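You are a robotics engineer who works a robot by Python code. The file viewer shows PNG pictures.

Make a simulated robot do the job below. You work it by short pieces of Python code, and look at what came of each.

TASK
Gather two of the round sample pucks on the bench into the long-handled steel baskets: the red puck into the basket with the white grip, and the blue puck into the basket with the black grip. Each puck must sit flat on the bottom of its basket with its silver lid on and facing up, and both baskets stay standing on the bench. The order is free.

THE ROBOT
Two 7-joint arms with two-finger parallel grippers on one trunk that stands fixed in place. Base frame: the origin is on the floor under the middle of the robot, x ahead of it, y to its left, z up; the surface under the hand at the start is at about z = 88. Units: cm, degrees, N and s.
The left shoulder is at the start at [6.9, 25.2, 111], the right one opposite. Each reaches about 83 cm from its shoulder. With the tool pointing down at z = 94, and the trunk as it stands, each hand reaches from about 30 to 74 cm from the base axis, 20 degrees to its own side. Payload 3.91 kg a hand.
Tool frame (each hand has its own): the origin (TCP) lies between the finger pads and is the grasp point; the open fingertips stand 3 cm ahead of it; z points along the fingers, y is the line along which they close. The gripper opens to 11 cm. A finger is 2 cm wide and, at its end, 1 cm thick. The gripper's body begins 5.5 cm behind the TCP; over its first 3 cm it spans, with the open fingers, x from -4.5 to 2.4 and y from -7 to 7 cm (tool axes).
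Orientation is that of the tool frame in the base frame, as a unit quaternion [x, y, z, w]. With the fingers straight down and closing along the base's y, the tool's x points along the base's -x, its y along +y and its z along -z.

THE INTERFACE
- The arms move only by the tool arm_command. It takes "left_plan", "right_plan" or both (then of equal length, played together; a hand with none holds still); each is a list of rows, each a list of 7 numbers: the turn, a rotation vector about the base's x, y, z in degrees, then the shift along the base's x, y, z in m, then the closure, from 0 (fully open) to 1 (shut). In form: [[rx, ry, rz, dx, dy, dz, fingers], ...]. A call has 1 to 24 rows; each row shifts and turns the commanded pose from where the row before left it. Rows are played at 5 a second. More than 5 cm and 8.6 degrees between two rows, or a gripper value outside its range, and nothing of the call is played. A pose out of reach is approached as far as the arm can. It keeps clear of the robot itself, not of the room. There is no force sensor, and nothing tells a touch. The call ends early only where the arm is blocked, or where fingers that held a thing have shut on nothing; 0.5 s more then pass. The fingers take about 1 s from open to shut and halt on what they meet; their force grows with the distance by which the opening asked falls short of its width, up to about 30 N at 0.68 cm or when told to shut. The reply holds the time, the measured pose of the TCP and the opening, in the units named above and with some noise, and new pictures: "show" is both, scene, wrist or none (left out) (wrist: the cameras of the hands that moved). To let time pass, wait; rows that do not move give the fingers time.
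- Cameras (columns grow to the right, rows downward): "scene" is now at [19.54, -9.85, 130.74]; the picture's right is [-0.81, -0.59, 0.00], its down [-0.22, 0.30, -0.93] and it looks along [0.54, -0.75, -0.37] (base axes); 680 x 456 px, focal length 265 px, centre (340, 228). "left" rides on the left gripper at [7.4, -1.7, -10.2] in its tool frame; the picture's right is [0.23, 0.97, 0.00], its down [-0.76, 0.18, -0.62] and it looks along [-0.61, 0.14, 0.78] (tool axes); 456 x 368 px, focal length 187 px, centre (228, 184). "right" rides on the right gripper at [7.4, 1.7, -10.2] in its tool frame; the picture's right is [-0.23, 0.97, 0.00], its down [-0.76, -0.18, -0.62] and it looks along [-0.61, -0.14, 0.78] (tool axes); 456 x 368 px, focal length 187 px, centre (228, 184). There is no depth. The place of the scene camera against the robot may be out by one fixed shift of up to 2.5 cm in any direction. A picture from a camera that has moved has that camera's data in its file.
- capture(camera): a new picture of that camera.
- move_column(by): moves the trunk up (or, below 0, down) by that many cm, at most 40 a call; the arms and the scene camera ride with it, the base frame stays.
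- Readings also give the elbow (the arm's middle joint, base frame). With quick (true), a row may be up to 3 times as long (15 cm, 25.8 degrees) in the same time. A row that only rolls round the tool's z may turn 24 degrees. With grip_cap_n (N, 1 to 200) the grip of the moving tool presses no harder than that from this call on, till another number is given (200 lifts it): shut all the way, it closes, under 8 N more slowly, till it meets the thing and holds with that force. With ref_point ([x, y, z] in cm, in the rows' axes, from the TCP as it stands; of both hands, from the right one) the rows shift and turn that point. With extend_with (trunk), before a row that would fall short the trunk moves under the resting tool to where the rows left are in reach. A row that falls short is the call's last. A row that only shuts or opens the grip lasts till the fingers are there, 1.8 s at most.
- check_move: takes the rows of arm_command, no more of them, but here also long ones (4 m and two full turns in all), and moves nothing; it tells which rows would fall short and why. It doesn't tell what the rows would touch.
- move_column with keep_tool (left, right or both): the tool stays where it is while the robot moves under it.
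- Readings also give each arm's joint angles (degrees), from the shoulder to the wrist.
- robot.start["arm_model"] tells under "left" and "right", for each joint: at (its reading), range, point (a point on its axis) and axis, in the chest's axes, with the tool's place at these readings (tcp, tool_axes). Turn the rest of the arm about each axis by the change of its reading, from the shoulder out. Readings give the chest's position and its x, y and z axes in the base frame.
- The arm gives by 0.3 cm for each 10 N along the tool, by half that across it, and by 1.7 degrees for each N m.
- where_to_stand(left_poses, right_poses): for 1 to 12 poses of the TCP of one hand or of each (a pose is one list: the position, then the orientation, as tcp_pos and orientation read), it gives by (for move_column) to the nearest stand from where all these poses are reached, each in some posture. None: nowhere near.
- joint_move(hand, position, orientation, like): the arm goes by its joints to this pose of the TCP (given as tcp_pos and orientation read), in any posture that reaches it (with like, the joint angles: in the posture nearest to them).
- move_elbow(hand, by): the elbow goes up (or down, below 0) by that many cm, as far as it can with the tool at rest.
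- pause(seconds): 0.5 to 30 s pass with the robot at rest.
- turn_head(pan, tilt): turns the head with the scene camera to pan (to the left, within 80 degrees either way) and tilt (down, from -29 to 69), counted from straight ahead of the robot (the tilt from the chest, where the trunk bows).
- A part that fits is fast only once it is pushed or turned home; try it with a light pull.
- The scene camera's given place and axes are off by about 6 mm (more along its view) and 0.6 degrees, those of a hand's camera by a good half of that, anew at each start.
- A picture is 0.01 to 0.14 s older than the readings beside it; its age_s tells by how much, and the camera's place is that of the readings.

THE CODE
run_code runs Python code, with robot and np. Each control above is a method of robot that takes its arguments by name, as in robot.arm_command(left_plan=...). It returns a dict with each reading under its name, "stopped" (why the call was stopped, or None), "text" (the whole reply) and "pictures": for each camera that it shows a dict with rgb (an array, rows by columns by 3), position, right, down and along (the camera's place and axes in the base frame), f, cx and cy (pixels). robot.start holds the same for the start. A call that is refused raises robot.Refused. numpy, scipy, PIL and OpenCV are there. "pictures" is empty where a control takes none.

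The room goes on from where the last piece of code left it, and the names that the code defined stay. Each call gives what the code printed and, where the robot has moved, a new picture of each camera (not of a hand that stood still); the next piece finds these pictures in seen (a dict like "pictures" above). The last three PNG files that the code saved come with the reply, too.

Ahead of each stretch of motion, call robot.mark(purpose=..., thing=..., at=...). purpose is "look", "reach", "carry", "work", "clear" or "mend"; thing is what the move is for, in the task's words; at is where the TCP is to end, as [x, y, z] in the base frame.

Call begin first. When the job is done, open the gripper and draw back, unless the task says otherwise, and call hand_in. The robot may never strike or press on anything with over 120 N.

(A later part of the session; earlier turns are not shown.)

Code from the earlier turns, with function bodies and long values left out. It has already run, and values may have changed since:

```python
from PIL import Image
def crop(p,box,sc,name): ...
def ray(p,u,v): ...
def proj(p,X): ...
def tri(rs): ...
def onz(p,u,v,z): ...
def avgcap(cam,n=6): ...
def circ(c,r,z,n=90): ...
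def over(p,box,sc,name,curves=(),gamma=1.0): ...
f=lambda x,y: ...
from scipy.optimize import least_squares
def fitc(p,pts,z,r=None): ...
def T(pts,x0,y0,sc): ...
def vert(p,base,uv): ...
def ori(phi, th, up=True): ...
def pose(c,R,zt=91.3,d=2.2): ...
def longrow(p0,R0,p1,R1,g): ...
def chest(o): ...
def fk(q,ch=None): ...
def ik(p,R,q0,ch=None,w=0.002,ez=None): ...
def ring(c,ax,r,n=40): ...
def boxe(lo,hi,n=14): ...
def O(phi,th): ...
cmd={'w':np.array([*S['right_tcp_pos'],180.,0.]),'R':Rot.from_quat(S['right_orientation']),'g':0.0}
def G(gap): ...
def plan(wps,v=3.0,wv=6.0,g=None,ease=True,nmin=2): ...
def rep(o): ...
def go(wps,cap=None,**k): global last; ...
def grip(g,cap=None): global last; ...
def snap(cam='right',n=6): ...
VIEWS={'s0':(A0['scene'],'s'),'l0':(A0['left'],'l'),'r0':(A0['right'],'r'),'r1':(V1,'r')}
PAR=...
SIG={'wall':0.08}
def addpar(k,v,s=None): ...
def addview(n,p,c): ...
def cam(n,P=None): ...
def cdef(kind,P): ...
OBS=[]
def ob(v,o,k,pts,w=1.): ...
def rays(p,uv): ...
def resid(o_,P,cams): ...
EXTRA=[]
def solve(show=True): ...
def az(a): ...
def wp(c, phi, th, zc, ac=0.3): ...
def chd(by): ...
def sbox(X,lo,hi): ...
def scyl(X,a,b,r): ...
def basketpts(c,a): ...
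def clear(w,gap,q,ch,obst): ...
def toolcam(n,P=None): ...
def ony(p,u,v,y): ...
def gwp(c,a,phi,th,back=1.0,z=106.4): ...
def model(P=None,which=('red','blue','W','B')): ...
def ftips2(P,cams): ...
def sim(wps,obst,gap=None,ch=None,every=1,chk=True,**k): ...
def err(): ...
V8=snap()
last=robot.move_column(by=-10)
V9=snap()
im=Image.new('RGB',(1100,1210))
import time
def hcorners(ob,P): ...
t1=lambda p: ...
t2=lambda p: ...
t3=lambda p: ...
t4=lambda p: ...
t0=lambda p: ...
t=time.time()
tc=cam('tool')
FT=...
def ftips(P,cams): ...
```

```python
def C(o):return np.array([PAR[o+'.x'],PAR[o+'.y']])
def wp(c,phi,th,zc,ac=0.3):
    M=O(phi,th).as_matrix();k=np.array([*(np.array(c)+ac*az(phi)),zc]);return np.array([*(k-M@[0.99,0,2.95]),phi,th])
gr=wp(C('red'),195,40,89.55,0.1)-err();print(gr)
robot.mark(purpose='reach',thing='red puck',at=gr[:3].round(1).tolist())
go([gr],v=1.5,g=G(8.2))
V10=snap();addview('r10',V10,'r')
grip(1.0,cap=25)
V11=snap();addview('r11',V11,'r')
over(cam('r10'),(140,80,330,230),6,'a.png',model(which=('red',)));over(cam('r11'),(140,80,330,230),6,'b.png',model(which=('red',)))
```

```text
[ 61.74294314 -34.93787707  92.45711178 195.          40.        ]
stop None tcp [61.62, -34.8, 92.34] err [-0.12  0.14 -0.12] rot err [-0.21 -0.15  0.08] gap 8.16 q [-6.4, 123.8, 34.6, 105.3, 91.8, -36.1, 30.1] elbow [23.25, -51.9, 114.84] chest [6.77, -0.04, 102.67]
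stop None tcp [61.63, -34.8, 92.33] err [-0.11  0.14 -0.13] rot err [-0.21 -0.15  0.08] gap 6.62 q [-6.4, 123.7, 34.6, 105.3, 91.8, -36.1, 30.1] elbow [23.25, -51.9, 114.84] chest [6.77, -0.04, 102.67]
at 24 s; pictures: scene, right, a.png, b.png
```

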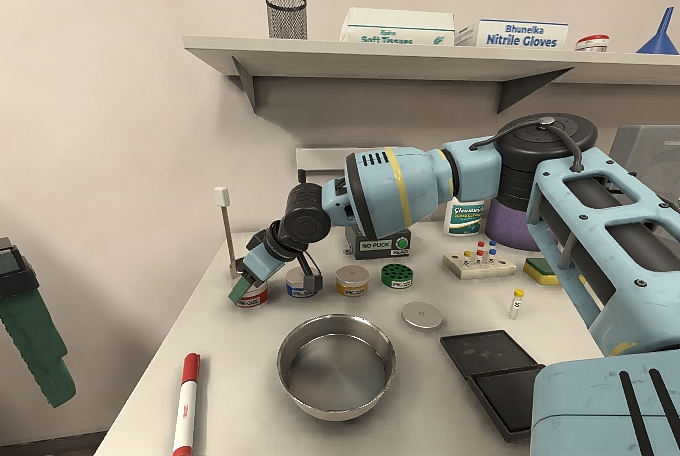

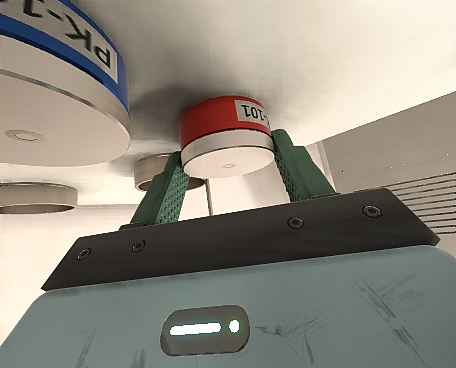

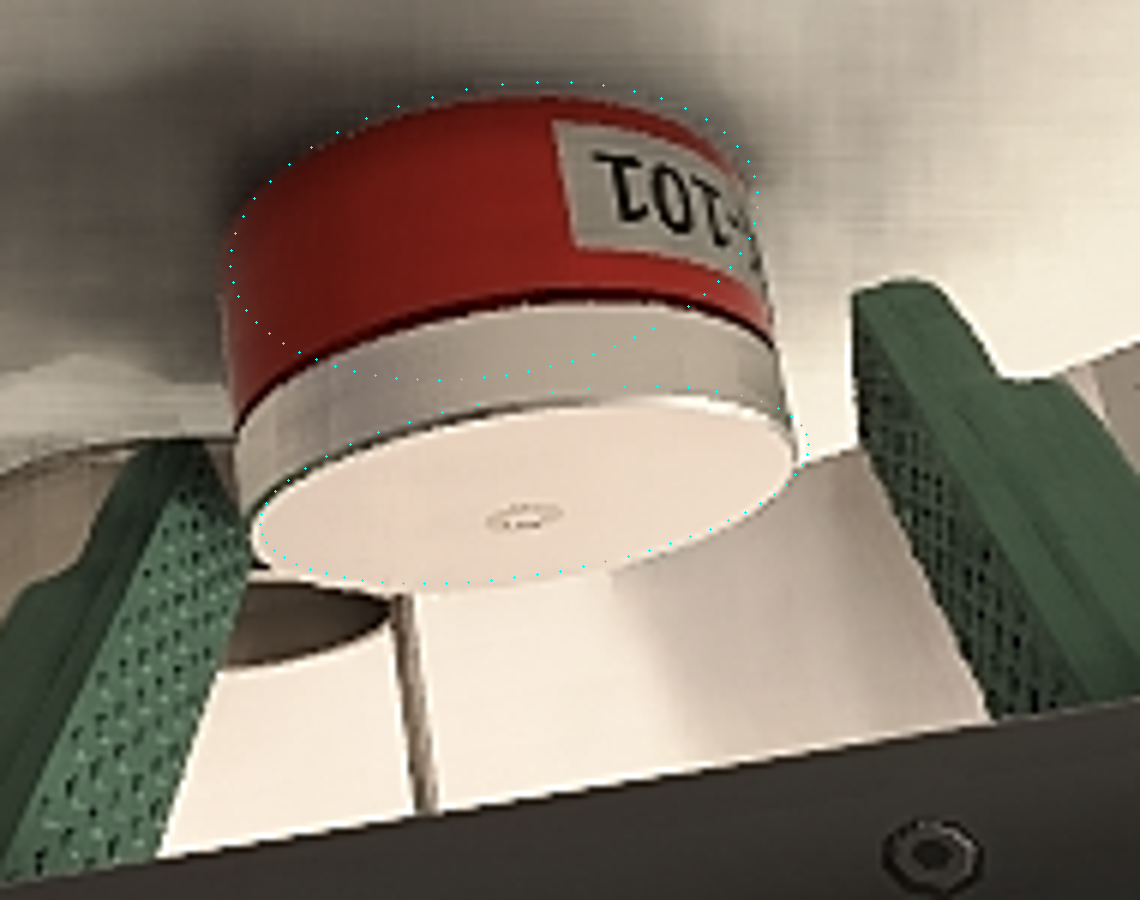

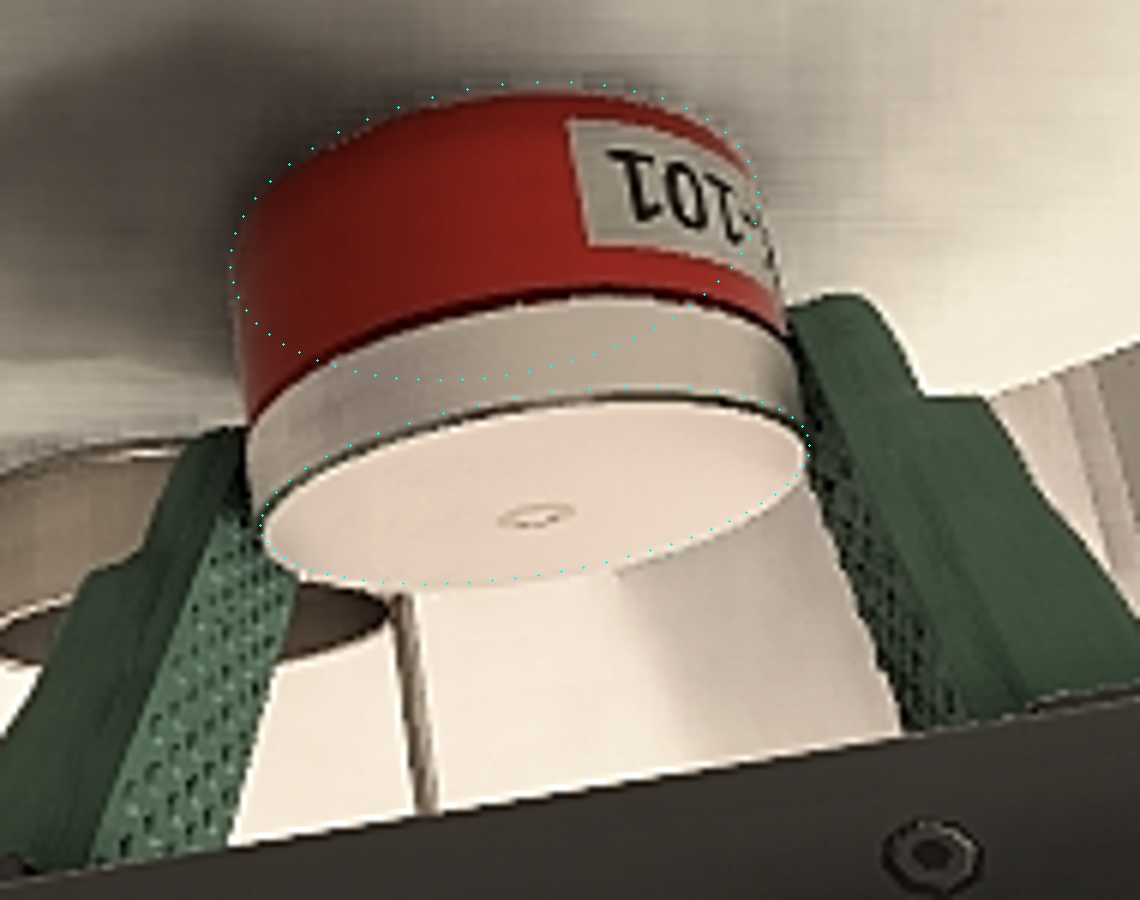

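```python
for n in VIEWS:
    p=VIEWS[n][0]
    if n[0]=='r':print(n,p['R'].inv().apply(p['position']-p['tcp']).round(2),p['R'].inv().apply(p['along']).round(4),p['R'].inv().apply(p['right']).round(4))
for k in SIG:
    if k[0]=='r' and '.' in k and k.endswith('_'):SIG[k]=0.05 if int(k[-2])<3 else 0.15
t1=lambda p:T(p,140,80,6)
ob('r10','red','ctr',t1([(523,518)]))
ob('r10','red','bot',t1([(240,202),(310,150),(420,110),(530,95),(630,107),(700,140)]))
ob('r10','red','seam',t1([(260,400),(340,352),(450,315),(580,301),(690,308),(755,333)]))
ob('r10','red','top',t1([(250,530),(300,472),(400,427),(520,398),(640,390),(750,404),(798,455),(720,530),(600,573),(450,594),(320,584)]))
addpar('redg.x',PAR['red.x']);addpar('redg.y',PAR['red.y'])
ob('r10','redg','ctr',t1([(536,517)]))
ob('r10','redg','bot',t1([(250,200),(320,148),(430,107),(540,92),(640,104),(710,137)]))
ob('r10','redg','seam',t1([(272,398),(352,349),(462,312),(592,296),(700,304),(767,330)]))
ob('r10','redg','top',t1([(260,530),(312,470),(412,425),(532,396),(650,388),(760,402),(811,452),(732,529),(612,572),(462,594),(332,584)]))
ob('r10','W1','base',t1([(30,467),(100,446),(200,437)]));ob('r10','W1','rimin',t1([(390,615),(330,650),(240,666),(300,586)]))
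ob('r10','W1','hR',t1([(398,660),(417,805)]));ob('r10','W1','hL',t1([(421,660),(440,805)]))
solve()
def inhand(view,o):
    # puck's bottom centre in the (calibrated) tool frame
    p=cam(view);t=cam('tool');Mw=np.stack([p['right'],p['down'],p['along']],1);Mt=np.stack([t['right'],t['down'],t['along']],1)
    return t['position']+Mt@Mw.T@(np.array([*C(o),PAR['zt']+PAR.get(o+'.z',0)])-p['position'])
HR=inhand('r10','redg');print('in hand',HR,O(180,40).apply(HR-[.99,0,2.95]))
def pw(c,z,phi,h,th=40):return np.array([*(np.array([c[0],c[1],z])-O(phi,th).apply(h)),phi,th])
_clear=clear
def clearh(w,gap,q,ch,obst,h):
    out=_clear(w,gap,q,ch,obst);c=w[:3]+O(*w[3:]).apply(h)
    for n,X in obst.items():out[n]+=(round(float(scyl(X,c,c+[0,0,3.35],3.36).min()),1),)
    return out
clear=lambda w,gap,q,ch,obst:clearh(w,gap,q,ch,obst,HR)
W1=C('W1');aW1=PAR['W1.a'];B1=C('B1');aB1=PAR['B1.a'];zr=PAR['zt']+PAR['Hr']
OB={'Wh':basketpts(W1,aW1)[0],'Wr':basketpts(W1,aW1)[1],'Bh':basketpts(B1,aB1)[0],'blue':circ(C('blue'),3.35,91.3)}
wps=[pw(C('redg')+[0,-.3],91.2,196,HR),pw([64,-38.8],92.7,207,HR),pw([67.6,-41.7],92.7,220,HR),pw(W1-0.45*az(aW1),zr+2.4,230,HR)]
sim(wps,OB,gap=6.7,v=1.8,wv=5)
```

```text
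r0 [  7.47   1.79 -10.1 ] [-0.6064 -0.14    0.7827] [-0.2263  0.9741 -0.0011]
r1 [  7.43   1.67 -10.14] [-0.608  -0.1404  0.7813] [-0.2274  0.9738 -0.0021]
r2 [  7.45   1.73 -10.04] [-0.6106 -0.1397  0.7796] [-0.2263  0.9741 -0.0028]
r4 [  7.37   1.81 -10.16] [-0.6063 -0.1408  0.7828] [-2.269e-01  9.740e-01 -5.000e-04]
r5 [  7.3    1.64 -10.13] [-0.6078 -0.1411  0.7814] [-0.2283  0.9735 -0.0017]
r7 [  7.4    1.69 -10.06] [-0.6073 -0.1411  0.7819] [-2.254e-01  9.743e-01  8.000e-04]
r8 [  7.36   1.86 -10.11] [-0.6074 -0.1436  0.7813] [-0.2287  0.9735  0.0012]
r9 [  7.54   1.86 -10.17] [-0.6073 -0.1394  0.7821] [-0.2256  0.9742 -0.0016]
r10 [  7.38   1.59 -10.17] [-0.6058 -0.1381  0.7836] [-0.225   0.9744 -0.0022]
r11 [  7.39   1.59 -10.16] [-0.6061 -0.1384  0.7832] [-0.2255  0.9742 -0.0022]
zt=87.94(0.11) Rp=3.36(0.02) Rl=3.35(0.01) H=3.32(0.03) Hb=2.32(0.03) Rm=3.74(0.01) wall=0.33(0.02) Hr=2.28(0.02) Hf=0.37(0.02) hw=0.57(0.02) red.x=62.95(0.07) red.y=-34.58(0.04) blue.x=56.74(0.07) blue.y=-42.54(0.04) W.x=70.78(0.08) W.y=-43.70(0.04) B.x=78.65(0.09) B.y=-55.72(0.07) W.a=124.04(0.54) B.a=216.99(0.71) s0_=-0.69(0.28) s1_=0.25(0.30) s2_=0.45(0.30) s3_=0.03(0.19) s4_=-0.37(0.19) s5_=-0.13(0.23) l0_=0.19(0.19) l1_=-0.02(0.21) l2_=0.10(0.21) l3_=0.25(0.18) l4_=0.01(0.18) l5_=0.05(0.21) r0_=-0.08(0.04) r1_=0.36(0.08) r2_=0.44(0.08) r3_=0.40(0.10) r4_=0.20(0.12) r5_=0.20(0.08) hx=0.96(0.02) ztip=2.91(0.10) fx=0.01(0.05) W1.x=70.94(0.09) W1.y=-39.88(0.05) W1.a=99.84(1.10) B1.x=74.41(0.10) B1.y=-56.77(0.09) B1.a=243.32(0.95) Rh=3.85(0.02) ht=0.25(0.02) fy=0.06(0.03) redg.x=62.91(0.08) redg.y=-34.44(0.04)
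rms 0.96 bad [(('r0', 'W', 'base'), 1.0), (('r1', 'red', 'top'), 1.0), (('r2', 'W', 'floor'), 0.8), (('r4', 'B', 'rim'), 0.9), (('r4', 'B', 'rimin'), 0.8), (('r4', 'B', 'floor'), 1.4), (('r9', 'red', 'top'), 1.0), (('r8', 'red', 'top'), 1.0), (('r9', 'W1', 'rimin'), 1.1), (('r8', 'B1', 'rim'), 1.0), (('r9', 'B1', 'rim'), 1.1), (('r9', 'B1', 'base'), 0.9), (('r10', 'red', 'bot'), 1.1), (('r10', 'red', 'top'), 1.0), (('r10', 'redg', 'ctr'), 1.0), (('r10', 'redg', 'bot'), 1.2), (('r10', 'W1', 'rimin'), 1.0)]
in hand [ 1.72759259 -0.03336477  4.16151935] [ 0.21372092 -0.03336477 -1.40219304]
11 rows; max step 0.022 5.2 every row is in reach
[ 61.6 -35.   93.7 195.1  40. ] [ -5 124  35 105  94 -38  28] 0.0 {'Wh': ('fing', 4.7, 3.5), 'Wr': ('fing', 2.6, 2.3), 'Bh': ('body', 19.7, 23.4), 'blue': ('fing', 3.1, 3.4)}
[ 61.6 -35.   95.  195.6  40. ] [ -4 123  36 104  96 -39  26] 0.0 {'Wh': ('fing', 4.8, 3.6), 'Wr': ('fing', 3.5, 2.3), 'Bh': ('body', 19.4, 23.4), 'blue': ('fing', 3.9, 3.3)}
[ 61.6 -35.4  95.9 196.8  40. ] [ -4 123  37 103  99 -41  22] 0.0 {'Wh': ('fing', 4.7, 3.5), 'Wr': ('fing', 4.1, 2.5), 'Bh': ('body', 19.0, 23.1), 'blue': ('fing', 4.5, 3.1)}
[ 62.  -37.   96.6 200.7  40. ] [ -6 120  40  99 105 -43  10] 0.0 {'Wh': ('fing', 4.9, 3.1), 'Wr': ('fing', 4.2, 2.4), 'Bh': ('body', 17.3, 21.6), 'blue': ('fing', 5.1, 2.4)}
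[ 62.6 -39.   97.  205.8  40. ] [ -9 118  44  93 113 -46  -4] 0.0 {'Wh': ('fing', 5.5, 2.9), 'Wr': ('fing', 4.4, 2.5), 'Bh': ('body', 15.1, 19.6), 'blue': ('fing', 5.7, 2.0)}
[ 63.5 -40.5  97.  210.5  40. ] [-13 118  48  87 119 -49 -17] 0.0 {'Wh': ('fing', 5.5, 2.8), 'Wr': ('fing', 4.2, 2.5), 'Bh': ('body', 13.2, 17.9), 'blue': ('fing', 5.5, 2.2)}
[ 65.  -41.9  97.  215.3  40. ] [-18 120  52  79 126 -53 -29] 0.0 {'Wh': ('fing', 4.6, 2.7), 'Wr': ('fing', 4.0, 2.5), 'Bh': ('body', 11.0, 16.2), 'blue': ('fing', 5.5, 3.1)}
[ 66.5 -42.5  97.  219.9  40. ] [-23 123  56  71 132 -57 -39] 0.0 {'Wh': ('fing', 3.8, 2.4), 'Wr': ('fing', 3.9, 2.5), 'Bh': ('body', 9.2, 15.3), 'blue': ('fing', 5.9, 4.4)}
[ 67.9 -42.4  97.  223.9  40. ] [-27 126  59  63 136 -60 -46] 0.0 {'Wh': ('fing', 2.8, 1.8), 'Wr': ('fing', 3.9, 2.5), 'Bh': ('body', 7.9, 15.2), 'blue': ('fing', 6.5, 5.6)}
[ 69.1 -41.9  96.9 227.4  40. ] [-30 130  61  56 139 -64 -52] 0.0 {'Wh': ('fing', 1.8, 1.3), 'Wr': ('fing', 3.8, 2.4), 'Bh': ('body', 7.1, 15.6), 'blue': ('fing', 7.3, 6.8)}
[ 70.1 -41.3  96.9 230.   40. ] [-33 133  63  51 141 -67 -56] 0.0 {'Wh': ('fing', 0.9, 0.8), 'Wr': ('fing', 3.8, 2.4), 'Bh': ('body', 7.0, 16.1), 'blue': ('fing', 8.0, 7.9)}
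at 24 s; pictures: scene
```

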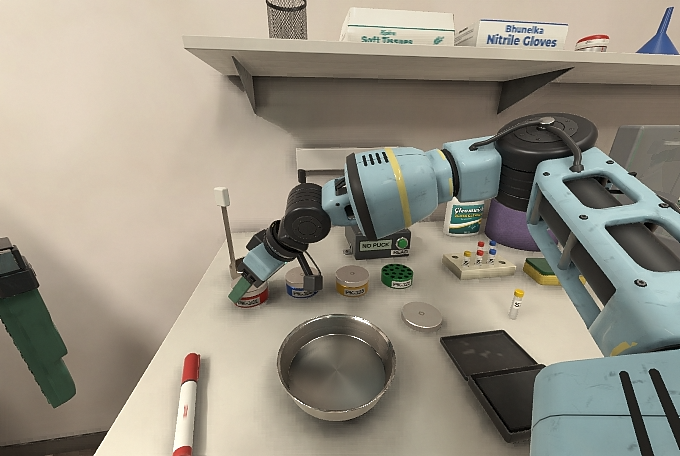

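```python
for k in SIG:
    if k[0]=='r' and '.' in k and k.endswith('_'):SIG[k]=0.08 if int(k[-2])<3 else 0.12
def addview(n,p,c):
    VIEWS[n]=(p,c)
    for i in range(6):addpar(f'{n}.{i}_',0.,0.08 if i<3 else 0.12)
robot.mark(purpose='carry',thing='red puck into the basket with the white grip',at=pw(W1,88.9,230,HR)[:3].round(1).tolist())
go(wps,v=1.7,wv=4.5)
V12=snap();addview('r12',V12,'r');S12=snap('scene')
def held(view,h):
    p=cam(view);t=cam('tool');Mw=np.stack([p['right'],p['down'],p['along']],1);Mt=np.stack([t['right'],t['down'],t['along']],1)
    return p['position']+Mw@Mt.T@(h-t['position'])
c=held('r12',HR);print(c)
over(cam('r12'),(150,40,310,190),7,'a.png',model(which=('W1',))+[circ(c,3.36,c[2]),circ(c,3.32,c[2]+3.32)]);over(V12,(150,40,310,190),7,'b.png');over(S12,(200,150,360,310),6,'c.png')
```

```text
stop None tcp [70.24, -41.17, 96.73] err [ 0.12  0.17 -0.18] rot err [-0.08  0.14 -0.17] gap 6.6 q [-32.0, 132.9, 61.0, 51.0, 141.5, -66.4, -56.3] elbow [31.68, -47.84, 109.74] chest [6.77, -0.05, 102.67]
[ 71.07928634 -40.17173809  92.39217575]
at 27 s; pictures: scene, right, a.png, b.png, c.png
```

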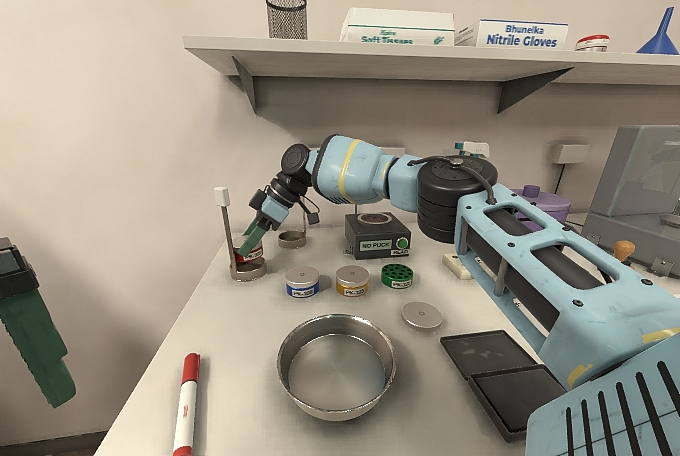

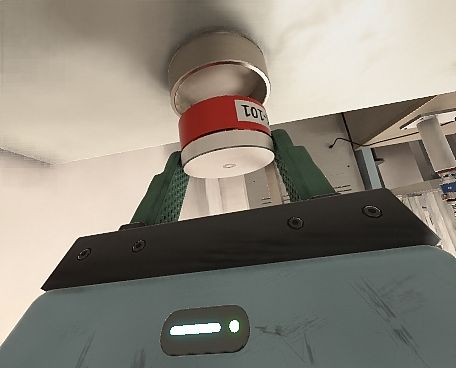

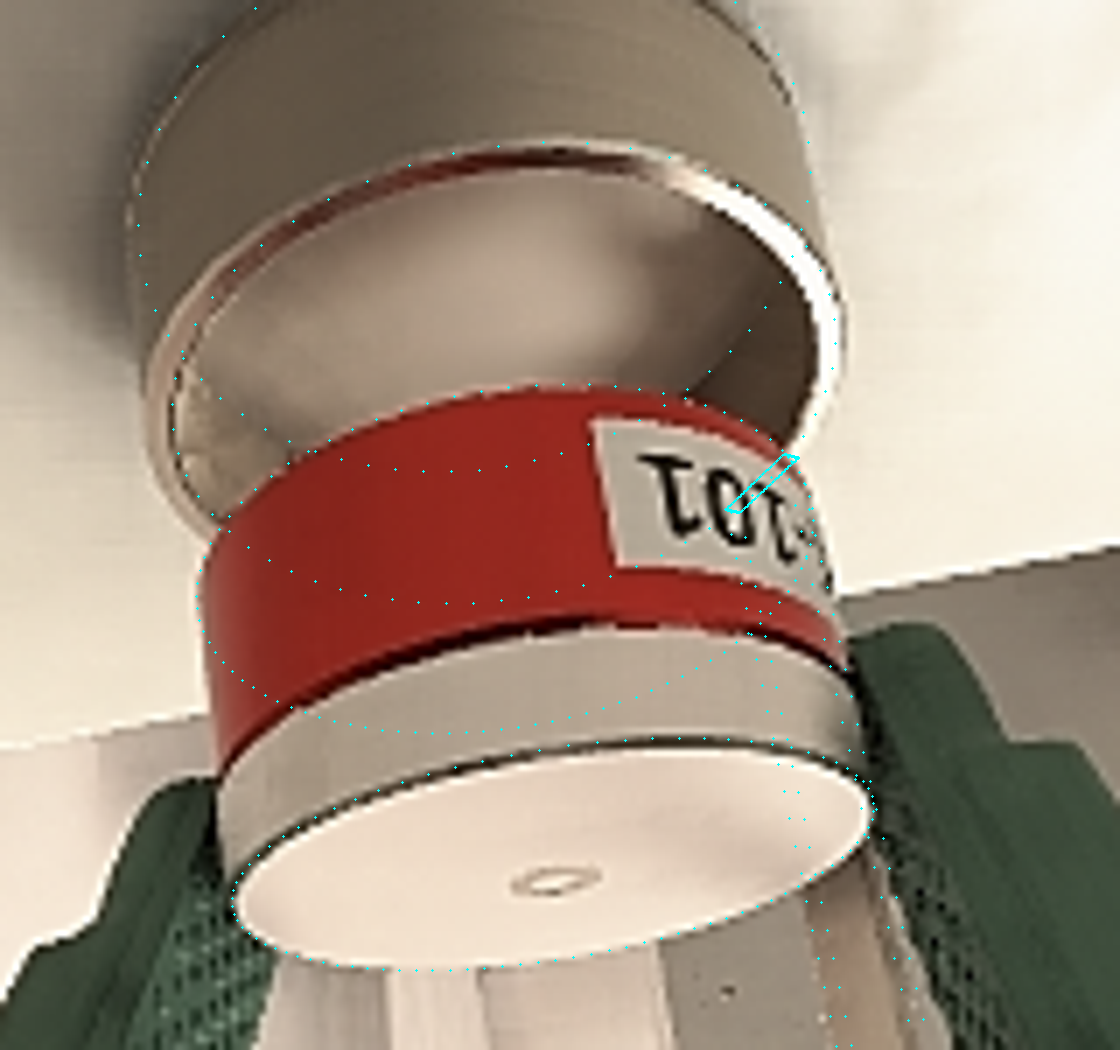

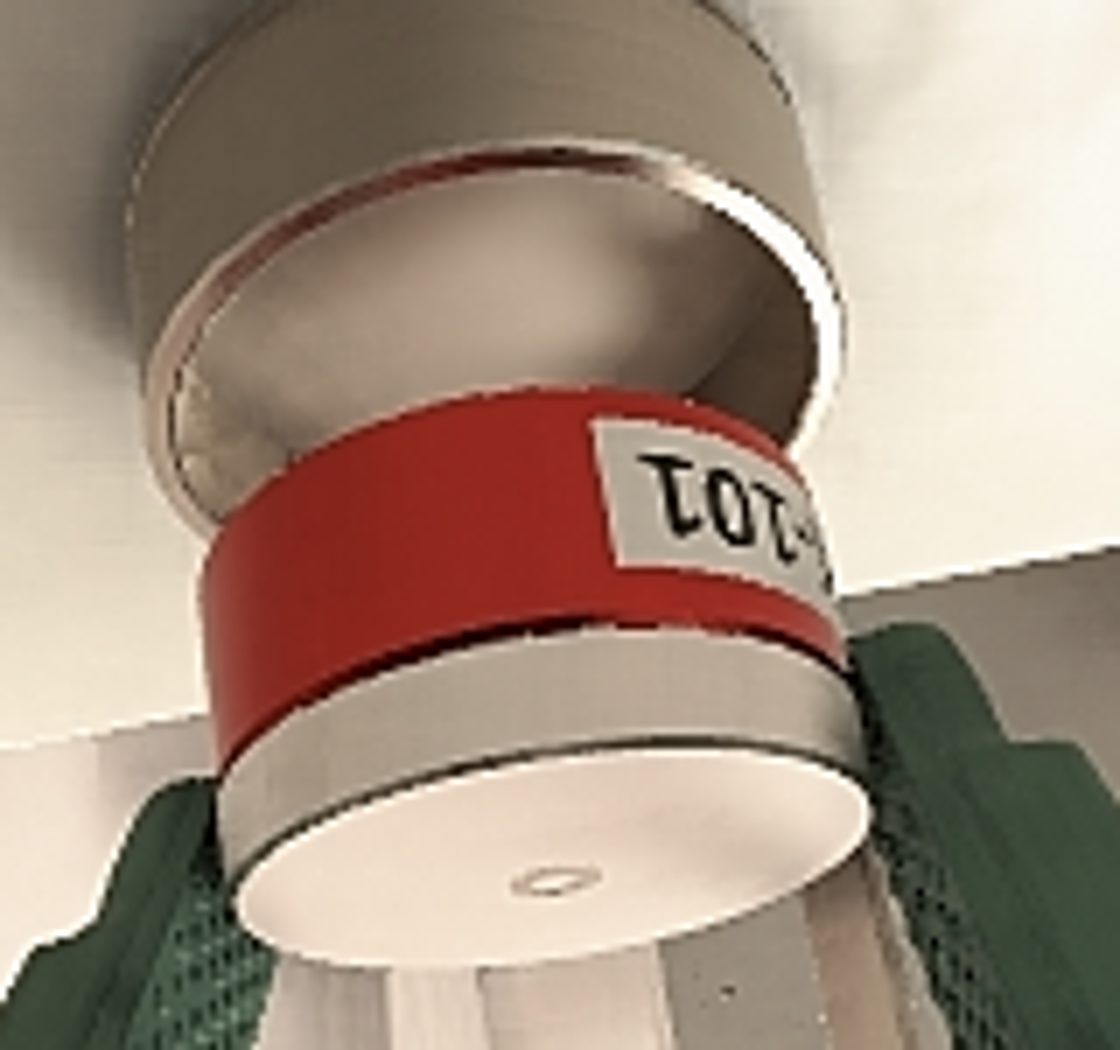

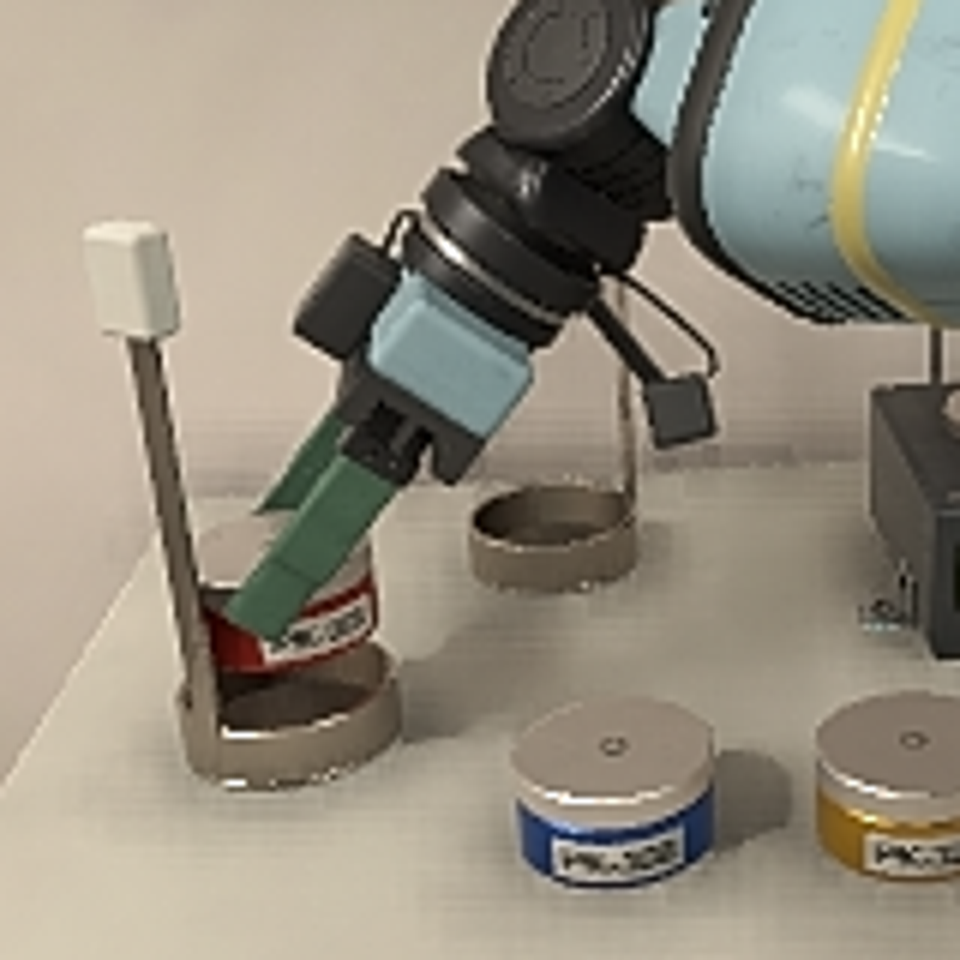

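```python
t1=lambda p:T(p,150,40,7)
ob('r12','W1','rimout',t1([(165,500),(140,400),(170,320),(240,240),(340,180),(440,148),(560,136),(680,156),(780,212),(832,280),(847,350),(825,425)]))
ob('r12','W1','rimin',t1([(190,490),(172,410),(210,320),(290,242),(400,190),(520,170),(640,178),(730,218),(795,285),(818,350),(800,420)]))
ob('r12','W1','base',t1([(130,205),(165,112),(240,22),(730,12),(785,80)]))
solve()
def fitfree(view,items,x0):
    def res(x):
        P=dict(PAR);P.update({'q.x':x[0],'q.y':x[1],'q.z':x[2]});cams={view:cam(view)}
        return np.concatenate([resid((view,'q',k,np.array(p),1.),P,cams) for k,p in items])
    o=least_squares(res,x0);return o.x.round(2),np.abs(o.fun).max().round(2)
print('basket free',fitfree('r12',[(q[2],q[3]) for q in OBS[-3:]],[*C('W1'),0]))
c=held('r12',HR);print('puck',c,'basket',C('W1'),'need',C('W1')-c[:2], 'cmd puck',cmd['w'][:3]+cmd['R'].apply(HR))
VIEWS['s12']=(S12,'s');over(cam('s12'),(215,225,285,290),14,'a.png',model(which=('W1',))+[circ(c,3.36,c[2]),circ(c,3.32,c[2]+3.32)])
```

```text
zt=87.97(0.11) Rp=3.36(0.02) Rl=3.35(0.01) H=3.31(0.03) Hb=2.31(0.03) Rm=3.74(0.01) wall=0.32(0.01) Hr=2.27(0.01) Hf=0.36(0.02) hw=0.57(0.02) red.x=62.98(0.07) red.y=-34.60(0.04) blue.x=56.77(0.07) blue.y=-42.55(0.05) W.x=70.80(0.08) W.y=-43.73(0.05) B.x=78.67(0.09) B.y=-55.76(0.07) W.a=123.98(0.54) B.a=216.75(0.70) s0_=-0.75(0.28) s1_=0.25(0.31) s2_=0.47(0.31) s3_=0.05(0.19) s4_=-0.31(0.19) s5_=-0.11(0.23) l0_=0.18(0.19) l1_=0.00(0.21) l2_=0.14(0.21) l3_=0.22(0.18) l4_=-0.03(0.18) l5_=0.07(0.21) r0_=-0.05(0.04) r1_=0.35(0.08) r2_=0.49(0.08) r3_=0.38(0.09) r4_=0.11(0.12) r5_=0.17(0.07) hx=0.96(0.02) ztip=2.91(0.10) fx=0.00(0.05) W1.x=70.97(0.08) W1.y=-39.92(0.05) W1.a=99.84(1.10) B1.x=74.42(0.10) B1.y=-56.81(0.09) B1.a=243.33(0.95) Rh=3.85(0.02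) ht=0.25(0.02) fy=0.05(0.03) redg.x=62.95(0.07) redg.y=-34.46(0.05)
rms 0.95 bad [(('r0', 'W', 'base'), 1.0), (('r1', 'red', 'top'), 1.0), (('r4', 'B', 'rim'), 0.9), (('r4', 'B', 'floor'), 1.4), (('r9', 'red', 'top'), 1.1), (('r8', 'red', 'top'), 1.0), (('r9', 'W1', 'rimin'), 1.1), (('r8', 'W1', 'rim'), 0.8), (('r8', 'B1', 'rim'), 1.0), (('r9', 'B1', 'rim'), 1.2), (('r9', 'B1', 'base'), 1.0), (('r10', 'red', 'bot'), 1.0), (('r10', 'red', 'top'), 1.0), (('r10', 'redg', 'ctr'), 1.0), (('r10', 'redg', 'bot'), 1.2), (('r10', 'W1', 'rimin'), 1.0)]
basket free (array([ 7.096e+01, -3.993e+01,  2.000e-02]), np.float64(0.73))
puck [ 71.06790696 -40.07641484  92.23226978] basket [ 70.9674192  -39.91913259] need [-0.10048776  0.15728225] cmd puck [ 71.01804419 -40.32597035  92.61656984]
at 27 s; pictures: a.png
```

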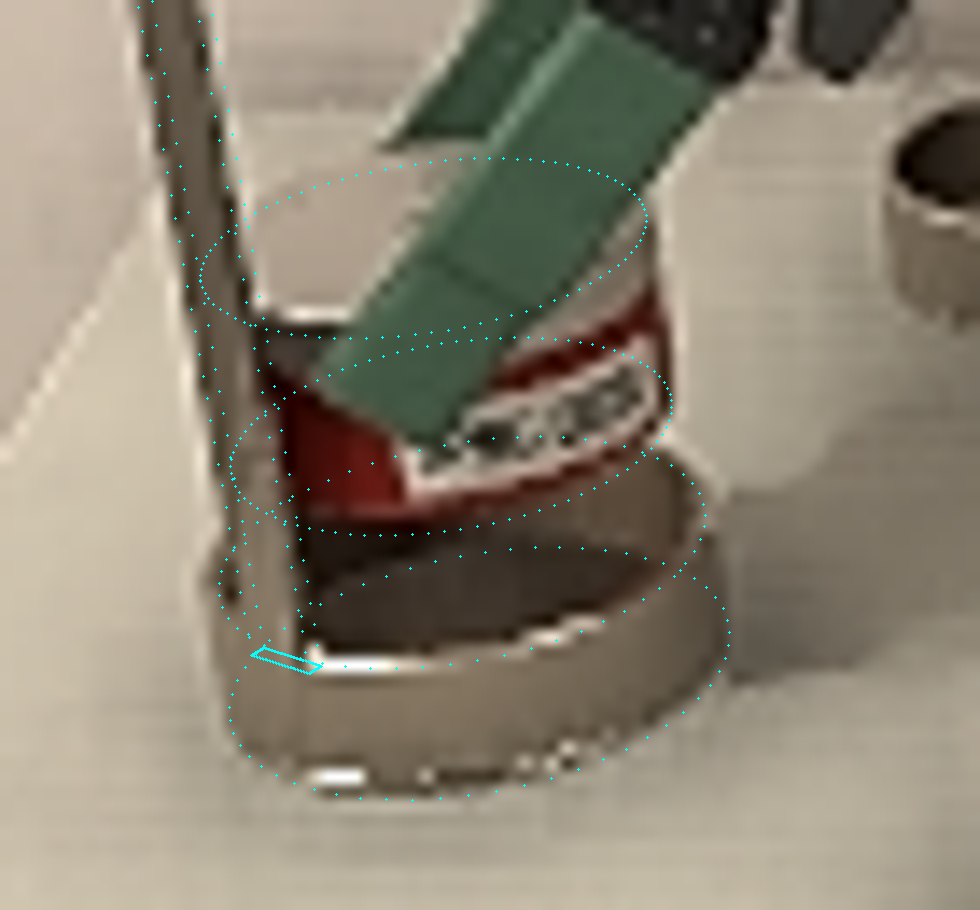

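```python
go([cmd['w']+[-0.05,0.22,-1.7,0,0]],v=0.8)
V13=snap();addview('r13',V13,'r');S13=snap('scene');VIEWS['s13']=(S13,'s')
c=held('r13',HR);print(c)
over(V13,(160,50,290,180),8,'a.png');over(cam('s13'),(215,225,285,290),14,'b.png',model(which=('W1',))+[circ(C('W1'),3.36,90.7),circ(C('W1'),3.32,90.7+3.32)])
```

```text
stop None tcp [69.98, -40.97, 94.93] err [-0.09  0.15 -0.28] rot err [-0.14  0.11 -0.31] gap 6.6 q [-33.0, 131.8, 60.7, 53.8, 141.1, -63.8, -56.1] elbow [31.22, -48.39, 109.16] chest [6.78, -0.05, 102.67]
[ 70.95192502 -39.87744307  90.58491873]
at 28 s; pictures: scene, right, a.png, b.png
```

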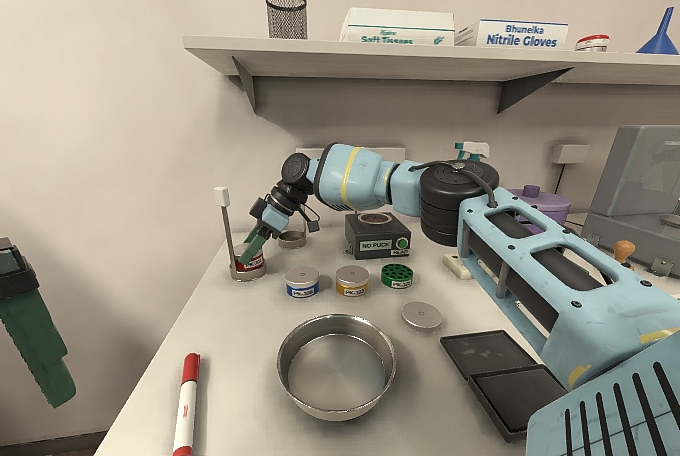

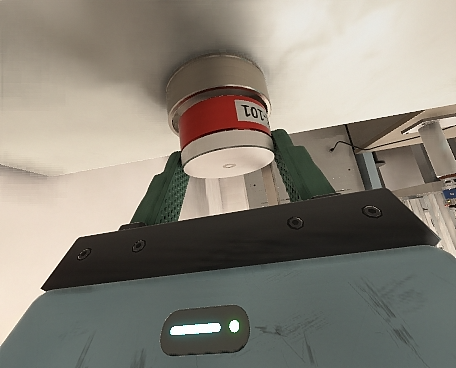

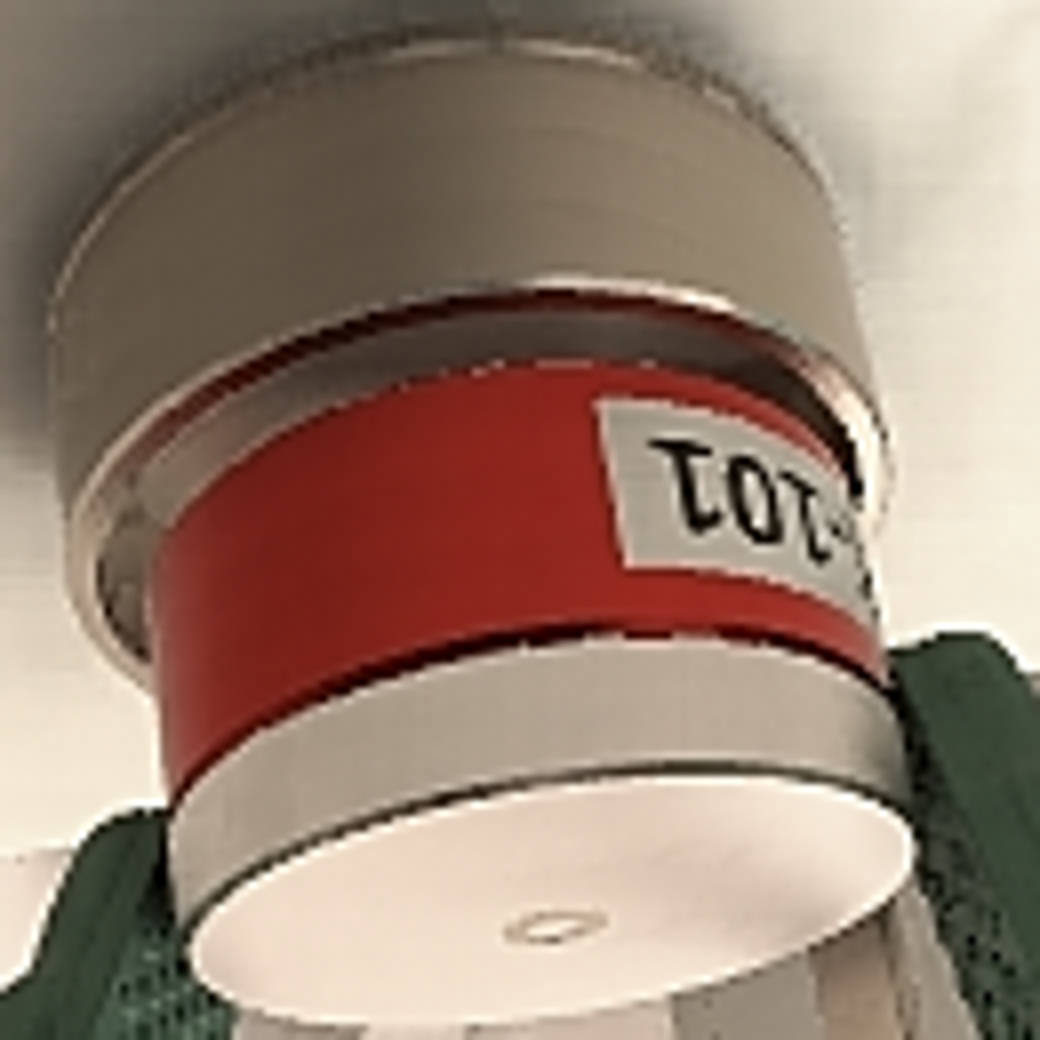

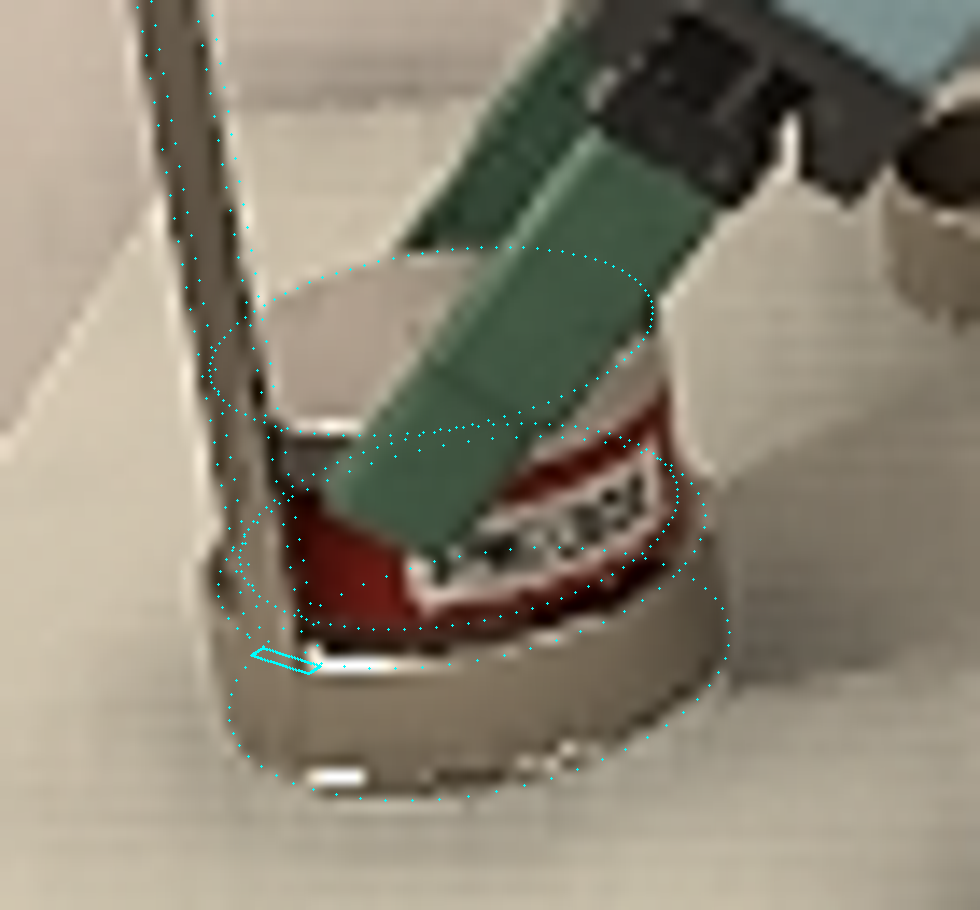

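```python
t1=lambda p:T(p,160,50,8)
it=[('rimout',t1([(130,685),(80,625),(65,540),(110,450),(210,365),(330,312),(450,284),(570,274),(700,288),(810,338),(875,410),(896,470)])),('rimin',t1([(135,655),(100,590),(120,505),(200,415),(320,350),(460,314),(600,309),(720,335),(815,400),(862,470)])),('base',t1([(55,300),(110,195),(220,105),(350,48),(480,28),(620,38),(740,92),(820,185)]))]
b,e=fitfree('r13',it,[*C('W1'),0]);c=held('r13',HR);d=b[:2]-c[:2];h=c[2]-(PAR['zt']+PAR['Hr']+b[2]);print(b,e,'need',d,'above rim',h)
assert np.linalg.norm(d)<0.2
go([cmd['w']+[*(d*0.8),-0.3,0,0],cmd['w']+[*(d*0.8),-(h+1.32),0,0]],v=0.5)
V14=snap();addview('r14',V14,'r');S14=snap('scene')
over(V14,(160,60,300,190),8,'a.png');over(S14,(215,225,285,290),14,'b.png')
```

```text
[ 7.105e+01 -3.993e+01  6.000e-02] 1.02 need [ 0.09807498 -0.05255693] above rim 0.2819535070998995
stop None tcp [70.07, -41.13, 93.54] err [-0.08  0.03 -0.07] rot err [-0.14  0.11 -0.31] gap 6.6 q [-34.6, 131.6, 60.9, 53.8, 141.3, -62.6, -57.1] elbow [31.61, -48.52, 108.68] chest [6.78, -0.05, 102.67]
at 29 s; pictures: scene, right, a.png, b.png
```

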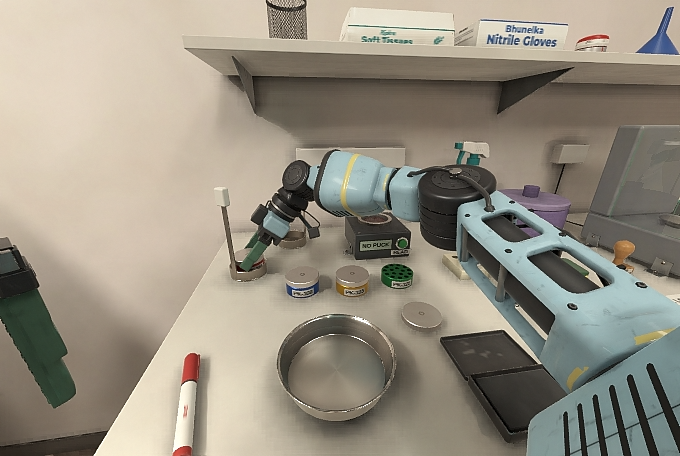

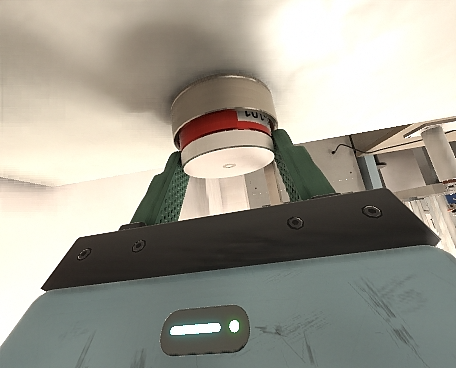

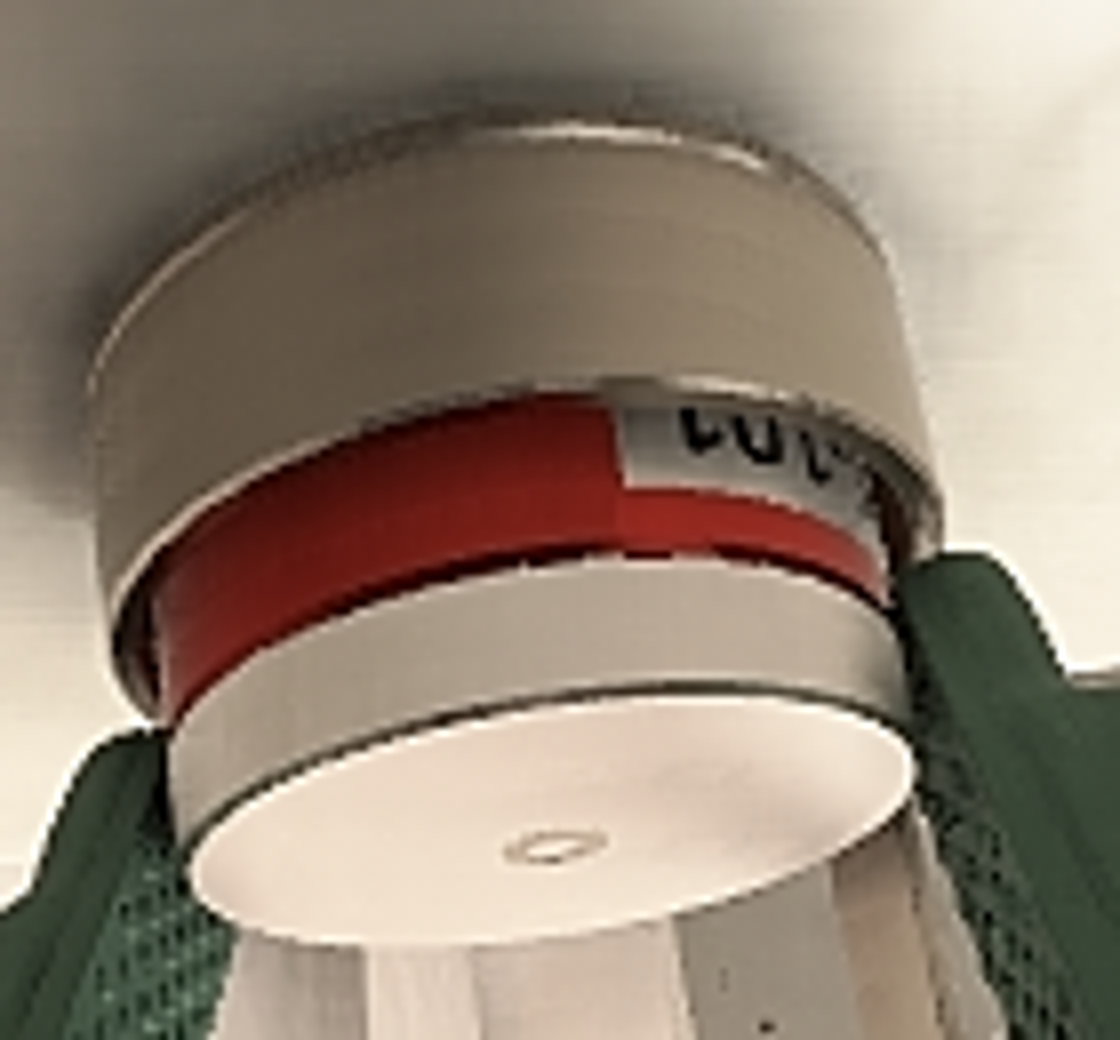

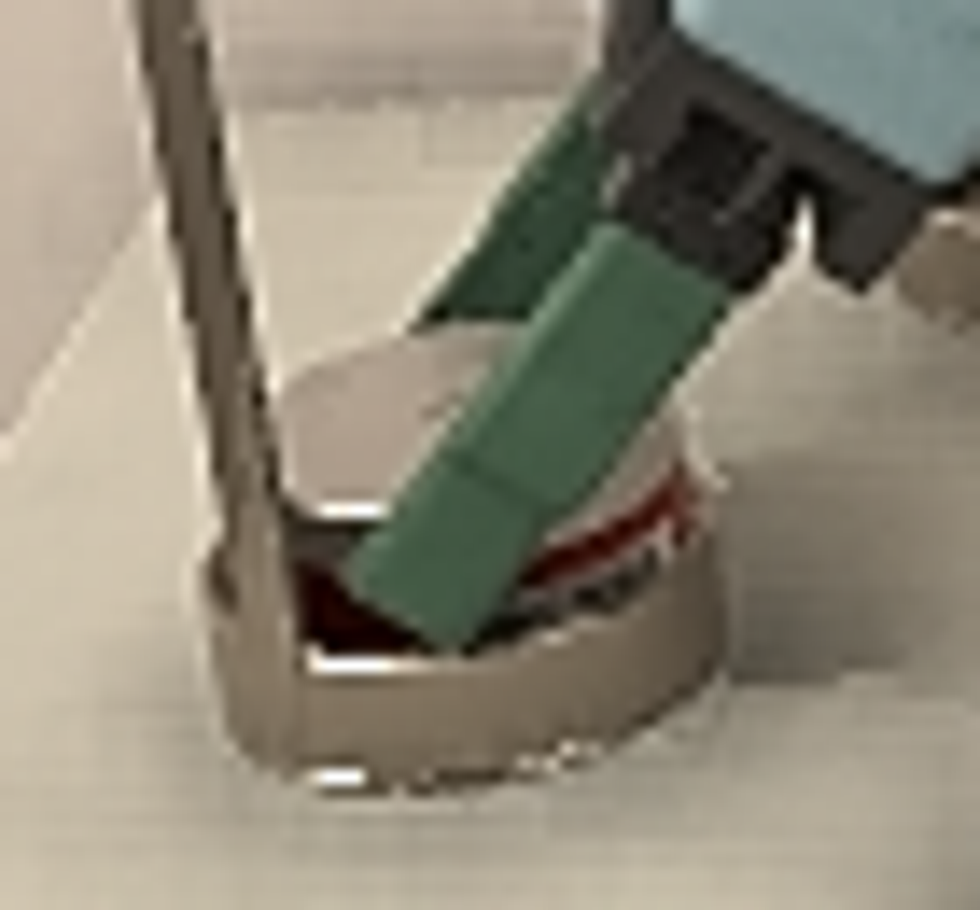

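```python
def rows_(rows):
    global last
    last=robot.arm_command(right_plan=rows);cmd['w'][:3]+=np.array(rows)[:,3:6].sum(0)*100;cmd['g']=rows[-1][6];rep(last)
rows_([[0,0,0,0,0,-0.002,1.0]])
robot.mark(purpose='clear',thing='red puck',at=(cmd['w'][:3]+[*(3*az(230)),4.5]).round(1).tolist())
grip(G(8.0))
V15=snap();addview('r15',V15,'r');S15=snap('scene')
over(V15,(160,60,300,190),8,'a.png');over(S15,(215,225,285,290),14,'b.png')
clear=_clear
BLUE=C('blue');print(BLUE)
YEL=onz(cam('r0'),223.3,150,91.28)[:2];print('yellow',YEL)
BOWL=fitc(cam('r0'),[(268,85),(325,24),(359,58),(305,124),(285,45)],93.5)[0];print(BOWL,[fitc(cam('s12'),[(277,358),(335,314),(396,358),(337,411),(293,329)],z) for z in(92,92.5,93,93.5)],[fitc(cam('r0'),[(268,85),(325,24),(359,58),(305,124),(285,45)],z) for z in(92,92.5,93)])
W1=C('W1');B1=C('B1');aW1=PAR['W1.a'];aB1=PAR['B1.a']
OB={'Wh':basketpts(W1,aW1)[0],'red':circ(W1,3.35,91.7),'Bh':basketpts(B1,aB1)[0],'blue':circ(BLUE,3.35,91.3),'yel':np.vstack([circ(YEL,3.35,z) for z in(90,91.3)]),'bowl':circ(BOWL,7.6,93.5)}
```

```text
stop None tcp [70.25, -41.09, 93.38] err [ 0.1   0.07 -0.03] rot err [-0.14  0.11 -0.31] gap 6.6 q [-34.8, 131.6, 61.0, 53.8, 141.3, -62.5, -57.2] elbow [31.59, -48.61, 108.45] chest [6.78, -0.05, 102.67]
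stop None tcp [70.07, -41.17, 93.38] err [-0.08 -0.01 -0.03] rot err [-0.14  0.11 -0.31] gap 8.01 q [-34.7, 131.4, 60.9, 54.0, 141.3, -62.4, -57.2] elbow [31.59, -48.61, 108.45] chest [6.77, -0.04, 102.67]
[ 56.76720914 -42.54860747]
yellow [ 48.78243623 -48.79890188]
[ 38.53 -30.93   7.31] [(array([ 38.97, -30.56,   7.65]), np.float64(0.1)), (array([ 38.69, -30.19,   7.51]), np.float64(0.1)), (array([ 38.41, -29.82,   7.38]), np.float64(0.1)), (array([ 38.13, -29.45,   7.24]), np.float64(0.09))] [(array([ 38.92, -30.4 ,   7.62]), np.float64(0.01)), (array([ 38.79, -30.58,   7.51]), np.float64(0.01)), (array([ 38.66, -30.76,   7.41]), np.float64(0.01))]
at 30 s; pictures: scene, right, a.png, b.png
```

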